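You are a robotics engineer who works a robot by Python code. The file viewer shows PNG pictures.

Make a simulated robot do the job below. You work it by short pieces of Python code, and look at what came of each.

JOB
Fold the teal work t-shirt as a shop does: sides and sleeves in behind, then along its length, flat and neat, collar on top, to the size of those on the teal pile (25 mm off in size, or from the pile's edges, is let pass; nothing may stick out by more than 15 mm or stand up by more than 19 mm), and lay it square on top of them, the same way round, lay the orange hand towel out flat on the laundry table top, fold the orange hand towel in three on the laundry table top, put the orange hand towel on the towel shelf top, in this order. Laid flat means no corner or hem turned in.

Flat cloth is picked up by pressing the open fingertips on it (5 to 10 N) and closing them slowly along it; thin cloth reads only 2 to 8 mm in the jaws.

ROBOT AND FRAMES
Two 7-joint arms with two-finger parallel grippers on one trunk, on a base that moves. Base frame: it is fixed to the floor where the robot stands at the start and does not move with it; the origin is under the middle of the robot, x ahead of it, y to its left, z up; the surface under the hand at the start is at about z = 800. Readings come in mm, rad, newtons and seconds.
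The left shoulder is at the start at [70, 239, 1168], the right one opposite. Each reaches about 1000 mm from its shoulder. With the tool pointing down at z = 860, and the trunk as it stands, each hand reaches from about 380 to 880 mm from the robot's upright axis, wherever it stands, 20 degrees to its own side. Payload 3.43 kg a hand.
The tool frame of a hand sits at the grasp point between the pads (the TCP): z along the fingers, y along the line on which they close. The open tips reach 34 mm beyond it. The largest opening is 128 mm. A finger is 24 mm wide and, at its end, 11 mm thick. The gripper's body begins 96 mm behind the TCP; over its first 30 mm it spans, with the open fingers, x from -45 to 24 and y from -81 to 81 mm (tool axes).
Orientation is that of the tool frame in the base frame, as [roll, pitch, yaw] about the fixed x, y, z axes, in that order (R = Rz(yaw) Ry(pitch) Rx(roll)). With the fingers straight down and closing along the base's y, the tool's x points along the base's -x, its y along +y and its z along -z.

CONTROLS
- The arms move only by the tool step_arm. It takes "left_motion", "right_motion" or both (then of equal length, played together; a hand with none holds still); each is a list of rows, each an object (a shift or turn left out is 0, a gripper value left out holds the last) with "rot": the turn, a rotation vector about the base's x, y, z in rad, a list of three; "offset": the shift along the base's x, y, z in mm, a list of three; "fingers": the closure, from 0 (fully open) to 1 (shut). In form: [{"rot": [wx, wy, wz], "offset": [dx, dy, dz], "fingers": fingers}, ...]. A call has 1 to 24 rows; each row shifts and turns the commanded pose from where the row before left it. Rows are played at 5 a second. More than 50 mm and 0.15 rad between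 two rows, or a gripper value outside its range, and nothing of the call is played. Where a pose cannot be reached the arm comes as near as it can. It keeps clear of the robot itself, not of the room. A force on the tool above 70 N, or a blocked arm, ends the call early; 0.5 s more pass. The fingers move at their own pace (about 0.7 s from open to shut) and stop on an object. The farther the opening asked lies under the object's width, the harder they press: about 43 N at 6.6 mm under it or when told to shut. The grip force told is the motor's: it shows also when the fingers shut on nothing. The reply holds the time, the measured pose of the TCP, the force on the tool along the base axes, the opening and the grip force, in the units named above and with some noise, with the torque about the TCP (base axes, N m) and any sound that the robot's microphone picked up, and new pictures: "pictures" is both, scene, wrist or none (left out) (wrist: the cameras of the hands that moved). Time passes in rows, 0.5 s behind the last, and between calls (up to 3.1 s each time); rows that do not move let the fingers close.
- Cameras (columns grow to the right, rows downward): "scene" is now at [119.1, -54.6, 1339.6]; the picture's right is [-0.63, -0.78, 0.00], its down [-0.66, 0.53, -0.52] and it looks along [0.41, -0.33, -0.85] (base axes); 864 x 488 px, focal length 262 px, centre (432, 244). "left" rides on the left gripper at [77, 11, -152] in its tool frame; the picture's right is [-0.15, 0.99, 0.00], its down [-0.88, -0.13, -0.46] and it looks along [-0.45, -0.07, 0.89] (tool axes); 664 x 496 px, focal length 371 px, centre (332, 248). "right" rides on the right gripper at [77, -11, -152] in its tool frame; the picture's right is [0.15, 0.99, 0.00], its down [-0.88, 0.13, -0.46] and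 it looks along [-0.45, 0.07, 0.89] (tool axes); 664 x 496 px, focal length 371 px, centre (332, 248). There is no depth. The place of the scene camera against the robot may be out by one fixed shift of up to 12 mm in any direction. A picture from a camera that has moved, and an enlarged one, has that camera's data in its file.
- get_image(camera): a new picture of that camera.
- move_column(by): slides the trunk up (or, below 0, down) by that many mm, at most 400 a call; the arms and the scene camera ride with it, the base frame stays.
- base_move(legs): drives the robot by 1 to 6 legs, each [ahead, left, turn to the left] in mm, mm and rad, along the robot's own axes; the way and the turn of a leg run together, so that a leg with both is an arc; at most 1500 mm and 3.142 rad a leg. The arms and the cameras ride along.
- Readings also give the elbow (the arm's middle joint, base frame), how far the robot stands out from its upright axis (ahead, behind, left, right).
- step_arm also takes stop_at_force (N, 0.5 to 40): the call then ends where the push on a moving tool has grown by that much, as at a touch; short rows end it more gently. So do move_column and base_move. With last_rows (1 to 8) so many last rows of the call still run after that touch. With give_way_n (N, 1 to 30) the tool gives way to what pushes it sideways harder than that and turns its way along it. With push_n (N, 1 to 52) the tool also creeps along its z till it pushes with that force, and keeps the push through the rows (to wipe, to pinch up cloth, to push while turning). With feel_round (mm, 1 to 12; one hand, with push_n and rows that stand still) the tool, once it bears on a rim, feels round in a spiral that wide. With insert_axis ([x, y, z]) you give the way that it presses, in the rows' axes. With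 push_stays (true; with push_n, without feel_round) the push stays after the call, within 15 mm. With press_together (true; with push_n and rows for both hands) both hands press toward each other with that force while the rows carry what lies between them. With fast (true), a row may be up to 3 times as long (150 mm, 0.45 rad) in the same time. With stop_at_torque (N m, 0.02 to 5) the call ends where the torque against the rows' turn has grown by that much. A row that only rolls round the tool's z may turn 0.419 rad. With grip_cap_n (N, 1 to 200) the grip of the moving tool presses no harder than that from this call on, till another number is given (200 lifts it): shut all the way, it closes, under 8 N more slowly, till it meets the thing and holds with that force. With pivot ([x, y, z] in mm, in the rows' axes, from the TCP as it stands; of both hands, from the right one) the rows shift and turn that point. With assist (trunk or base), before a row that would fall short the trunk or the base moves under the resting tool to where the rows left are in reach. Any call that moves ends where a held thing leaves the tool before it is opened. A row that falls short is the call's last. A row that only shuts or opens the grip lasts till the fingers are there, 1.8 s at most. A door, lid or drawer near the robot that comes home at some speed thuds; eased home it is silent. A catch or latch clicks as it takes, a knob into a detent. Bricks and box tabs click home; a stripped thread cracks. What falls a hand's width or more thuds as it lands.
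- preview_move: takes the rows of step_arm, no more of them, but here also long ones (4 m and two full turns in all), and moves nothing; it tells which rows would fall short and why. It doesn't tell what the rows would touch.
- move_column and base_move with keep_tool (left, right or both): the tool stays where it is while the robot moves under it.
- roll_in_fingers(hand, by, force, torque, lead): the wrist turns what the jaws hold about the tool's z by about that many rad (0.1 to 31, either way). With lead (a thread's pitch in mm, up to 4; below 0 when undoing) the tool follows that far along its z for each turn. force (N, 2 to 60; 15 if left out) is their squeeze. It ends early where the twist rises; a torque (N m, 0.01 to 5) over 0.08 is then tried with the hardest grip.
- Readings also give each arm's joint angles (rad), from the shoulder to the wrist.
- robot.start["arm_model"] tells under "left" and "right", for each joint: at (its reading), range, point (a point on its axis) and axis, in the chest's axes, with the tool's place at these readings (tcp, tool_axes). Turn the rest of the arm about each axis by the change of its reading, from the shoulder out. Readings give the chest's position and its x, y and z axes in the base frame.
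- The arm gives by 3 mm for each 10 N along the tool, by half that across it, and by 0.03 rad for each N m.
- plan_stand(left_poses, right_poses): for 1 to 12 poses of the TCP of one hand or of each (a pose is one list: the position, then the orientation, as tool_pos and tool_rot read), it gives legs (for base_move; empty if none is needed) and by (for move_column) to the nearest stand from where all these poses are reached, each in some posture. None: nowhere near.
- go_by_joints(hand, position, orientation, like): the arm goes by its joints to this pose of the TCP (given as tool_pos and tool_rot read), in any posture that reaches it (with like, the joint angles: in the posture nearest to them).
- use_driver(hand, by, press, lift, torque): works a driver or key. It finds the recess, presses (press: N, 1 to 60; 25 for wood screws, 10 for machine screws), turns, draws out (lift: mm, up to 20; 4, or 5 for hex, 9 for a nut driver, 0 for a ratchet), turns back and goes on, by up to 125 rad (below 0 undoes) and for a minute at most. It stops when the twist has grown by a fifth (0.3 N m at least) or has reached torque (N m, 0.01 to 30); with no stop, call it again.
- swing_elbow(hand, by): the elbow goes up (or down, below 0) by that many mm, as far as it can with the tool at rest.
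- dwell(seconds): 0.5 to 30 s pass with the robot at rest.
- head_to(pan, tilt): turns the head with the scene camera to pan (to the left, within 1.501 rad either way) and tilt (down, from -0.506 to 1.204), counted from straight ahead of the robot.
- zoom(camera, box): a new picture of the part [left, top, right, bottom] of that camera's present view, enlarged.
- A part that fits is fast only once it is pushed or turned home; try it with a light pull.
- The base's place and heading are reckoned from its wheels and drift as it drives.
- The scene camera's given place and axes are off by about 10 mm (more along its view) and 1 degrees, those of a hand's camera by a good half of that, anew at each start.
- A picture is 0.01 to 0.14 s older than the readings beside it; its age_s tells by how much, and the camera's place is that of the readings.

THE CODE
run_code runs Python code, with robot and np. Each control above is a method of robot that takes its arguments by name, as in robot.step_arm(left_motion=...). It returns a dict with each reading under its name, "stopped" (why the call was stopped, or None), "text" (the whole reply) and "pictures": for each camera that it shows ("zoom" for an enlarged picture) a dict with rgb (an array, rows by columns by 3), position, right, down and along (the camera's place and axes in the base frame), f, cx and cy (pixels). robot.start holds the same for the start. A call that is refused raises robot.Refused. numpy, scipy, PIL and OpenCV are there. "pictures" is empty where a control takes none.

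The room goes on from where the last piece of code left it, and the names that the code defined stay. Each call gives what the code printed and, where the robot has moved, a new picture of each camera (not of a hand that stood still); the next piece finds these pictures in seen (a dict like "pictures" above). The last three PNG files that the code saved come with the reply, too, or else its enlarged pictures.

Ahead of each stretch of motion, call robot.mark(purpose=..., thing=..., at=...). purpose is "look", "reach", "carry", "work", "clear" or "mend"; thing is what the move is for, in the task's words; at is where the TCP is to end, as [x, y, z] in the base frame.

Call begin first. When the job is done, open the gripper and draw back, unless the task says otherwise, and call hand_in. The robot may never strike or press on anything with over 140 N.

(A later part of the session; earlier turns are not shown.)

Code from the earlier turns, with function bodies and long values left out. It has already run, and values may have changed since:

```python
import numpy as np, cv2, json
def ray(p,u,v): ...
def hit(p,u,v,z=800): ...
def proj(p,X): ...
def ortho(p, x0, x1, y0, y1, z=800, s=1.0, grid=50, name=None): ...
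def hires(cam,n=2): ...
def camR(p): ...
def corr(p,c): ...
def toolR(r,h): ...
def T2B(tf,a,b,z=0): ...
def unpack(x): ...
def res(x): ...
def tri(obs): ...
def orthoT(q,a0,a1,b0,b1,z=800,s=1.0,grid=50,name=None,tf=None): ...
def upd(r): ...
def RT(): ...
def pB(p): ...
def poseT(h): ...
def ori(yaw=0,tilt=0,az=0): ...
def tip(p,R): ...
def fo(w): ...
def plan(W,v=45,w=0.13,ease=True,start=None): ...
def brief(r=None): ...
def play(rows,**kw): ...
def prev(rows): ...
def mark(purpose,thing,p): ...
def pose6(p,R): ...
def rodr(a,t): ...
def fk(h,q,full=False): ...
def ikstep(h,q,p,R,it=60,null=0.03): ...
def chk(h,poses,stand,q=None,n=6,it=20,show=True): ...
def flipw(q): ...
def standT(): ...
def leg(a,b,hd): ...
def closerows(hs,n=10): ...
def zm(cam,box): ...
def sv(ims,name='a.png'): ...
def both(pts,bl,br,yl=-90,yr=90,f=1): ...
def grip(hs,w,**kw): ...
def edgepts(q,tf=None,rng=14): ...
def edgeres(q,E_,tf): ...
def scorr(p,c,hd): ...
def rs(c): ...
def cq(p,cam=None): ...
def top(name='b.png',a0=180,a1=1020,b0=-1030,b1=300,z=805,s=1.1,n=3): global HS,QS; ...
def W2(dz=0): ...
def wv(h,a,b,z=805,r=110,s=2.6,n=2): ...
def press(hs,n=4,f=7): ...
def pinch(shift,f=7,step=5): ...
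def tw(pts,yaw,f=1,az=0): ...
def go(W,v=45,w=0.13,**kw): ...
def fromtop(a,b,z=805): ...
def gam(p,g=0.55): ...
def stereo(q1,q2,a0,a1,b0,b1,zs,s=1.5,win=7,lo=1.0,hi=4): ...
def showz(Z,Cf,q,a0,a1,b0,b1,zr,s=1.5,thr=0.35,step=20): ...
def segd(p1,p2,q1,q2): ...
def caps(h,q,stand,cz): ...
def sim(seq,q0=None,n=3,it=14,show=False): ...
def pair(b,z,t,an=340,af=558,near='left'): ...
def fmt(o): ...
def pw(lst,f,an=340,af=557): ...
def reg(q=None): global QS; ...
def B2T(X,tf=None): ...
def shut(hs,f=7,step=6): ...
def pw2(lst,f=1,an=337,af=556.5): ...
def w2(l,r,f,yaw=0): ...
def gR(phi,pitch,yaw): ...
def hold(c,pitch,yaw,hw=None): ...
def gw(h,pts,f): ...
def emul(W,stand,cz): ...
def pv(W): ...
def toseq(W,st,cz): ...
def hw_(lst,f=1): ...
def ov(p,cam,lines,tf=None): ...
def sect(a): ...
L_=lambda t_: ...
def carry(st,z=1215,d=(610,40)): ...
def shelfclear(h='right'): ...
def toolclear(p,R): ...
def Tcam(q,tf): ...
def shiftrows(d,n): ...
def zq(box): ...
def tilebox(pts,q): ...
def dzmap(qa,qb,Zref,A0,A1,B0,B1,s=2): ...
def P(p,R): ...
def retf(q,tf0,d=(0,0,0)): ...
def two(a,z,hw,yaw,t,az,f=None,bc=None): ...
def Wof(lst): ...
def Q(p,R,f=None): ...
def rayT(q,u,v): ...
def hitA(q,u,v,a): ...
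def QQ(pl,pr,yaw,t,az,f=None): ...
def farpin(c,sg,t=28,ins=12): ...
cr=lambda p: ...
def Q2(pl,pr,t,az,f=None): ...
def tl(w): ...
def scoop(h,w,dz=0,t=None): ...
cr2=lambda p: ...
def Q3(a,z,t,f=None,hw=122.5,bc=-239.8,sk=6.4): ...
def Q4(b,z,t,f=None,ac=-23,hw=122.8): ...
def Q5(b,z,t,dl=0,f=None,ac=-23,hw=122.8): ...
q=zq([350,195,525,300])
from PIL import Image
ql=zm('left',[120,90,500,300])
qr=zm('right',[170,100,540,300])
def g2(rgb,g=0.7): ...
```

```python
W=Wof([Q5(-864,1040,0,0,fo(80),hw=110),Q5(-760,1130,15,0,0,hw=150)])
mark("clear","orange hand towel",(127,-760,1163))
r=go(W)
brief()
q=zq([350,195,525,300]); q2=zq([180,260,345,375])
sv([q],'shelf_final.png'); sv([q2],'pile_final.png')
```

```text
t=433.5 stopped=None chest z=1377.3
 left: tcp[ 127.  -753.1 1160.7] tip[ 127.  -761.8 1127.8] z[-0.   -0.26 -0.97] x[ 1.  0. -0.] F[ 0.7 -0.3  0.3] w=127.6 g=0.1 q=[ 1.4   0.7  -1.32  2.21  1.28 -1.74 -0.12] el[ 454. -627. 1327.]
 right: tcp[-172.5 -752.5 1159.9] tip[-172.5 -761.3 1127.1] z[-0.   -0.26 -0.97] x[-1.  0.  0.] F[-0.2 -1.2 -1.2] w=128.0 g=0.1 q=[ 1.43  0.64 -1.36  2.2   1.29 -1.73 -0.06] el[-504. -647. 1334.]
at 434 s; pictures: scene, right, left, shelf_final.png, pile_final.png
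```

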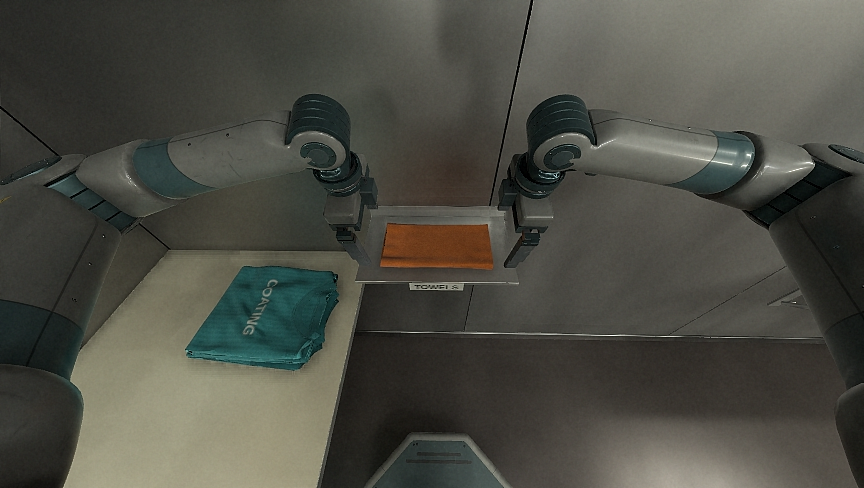

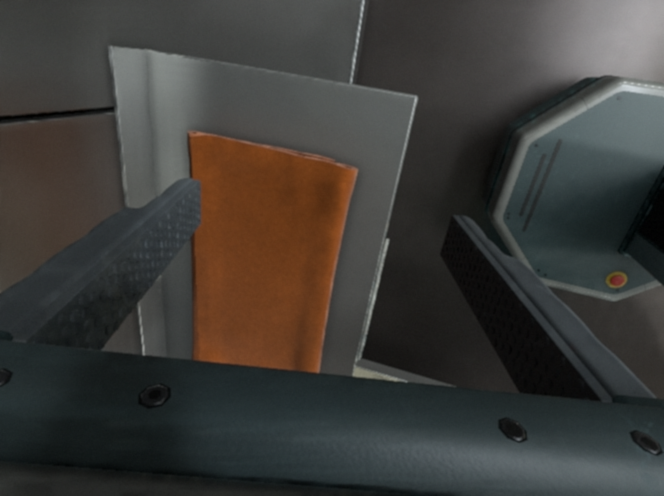

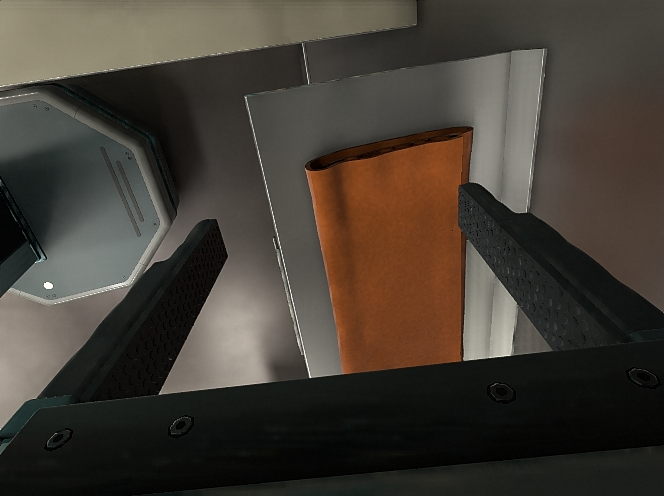

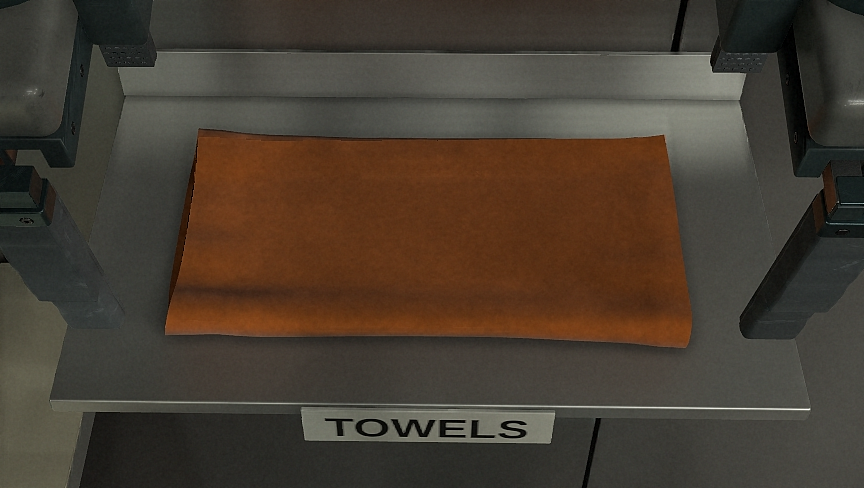

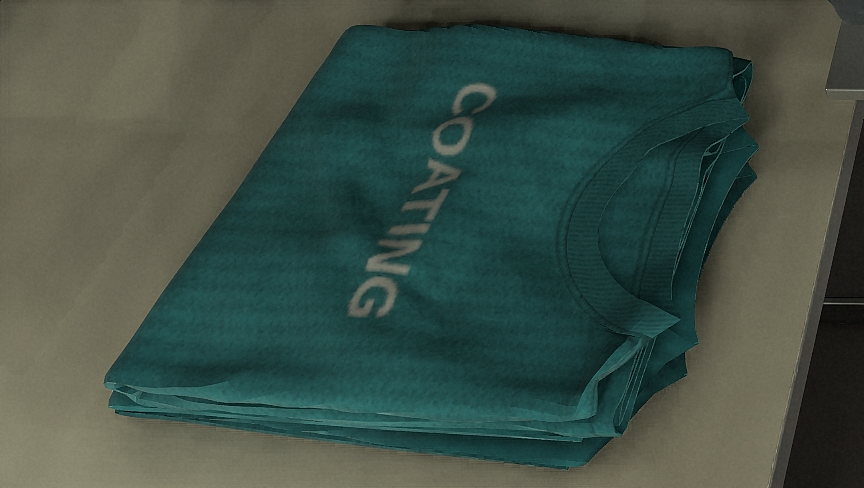

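```python
q=zq([350,195,525,300])
o=orthoT(q,-260,220,-1020,-700,990,2,50,'towel_ortho.png')
```

```text
at 434 s; pictures: towel_ortho.png
```

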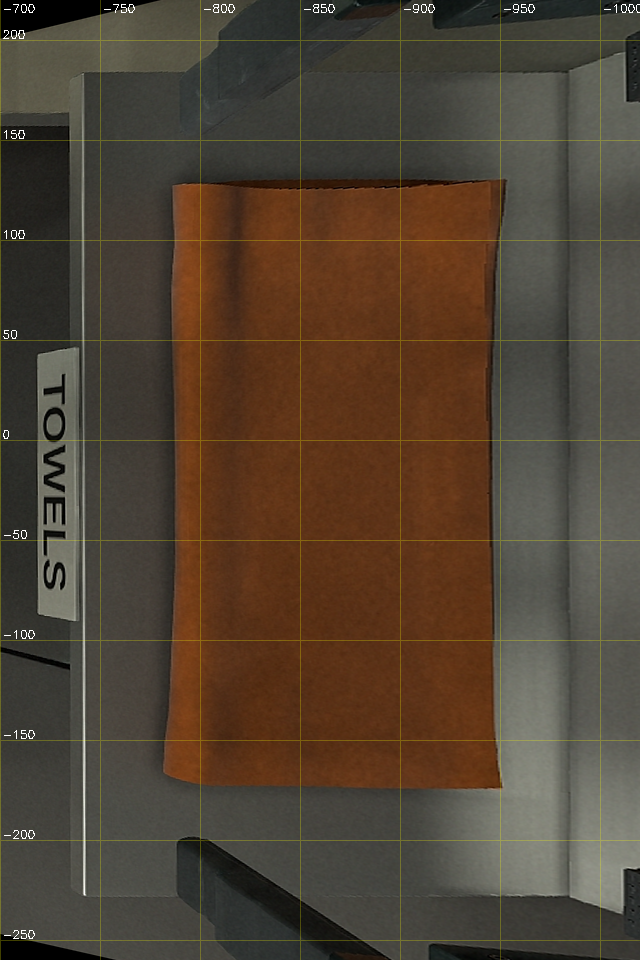

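Request:
hand_in()

```text
Handed in.
```

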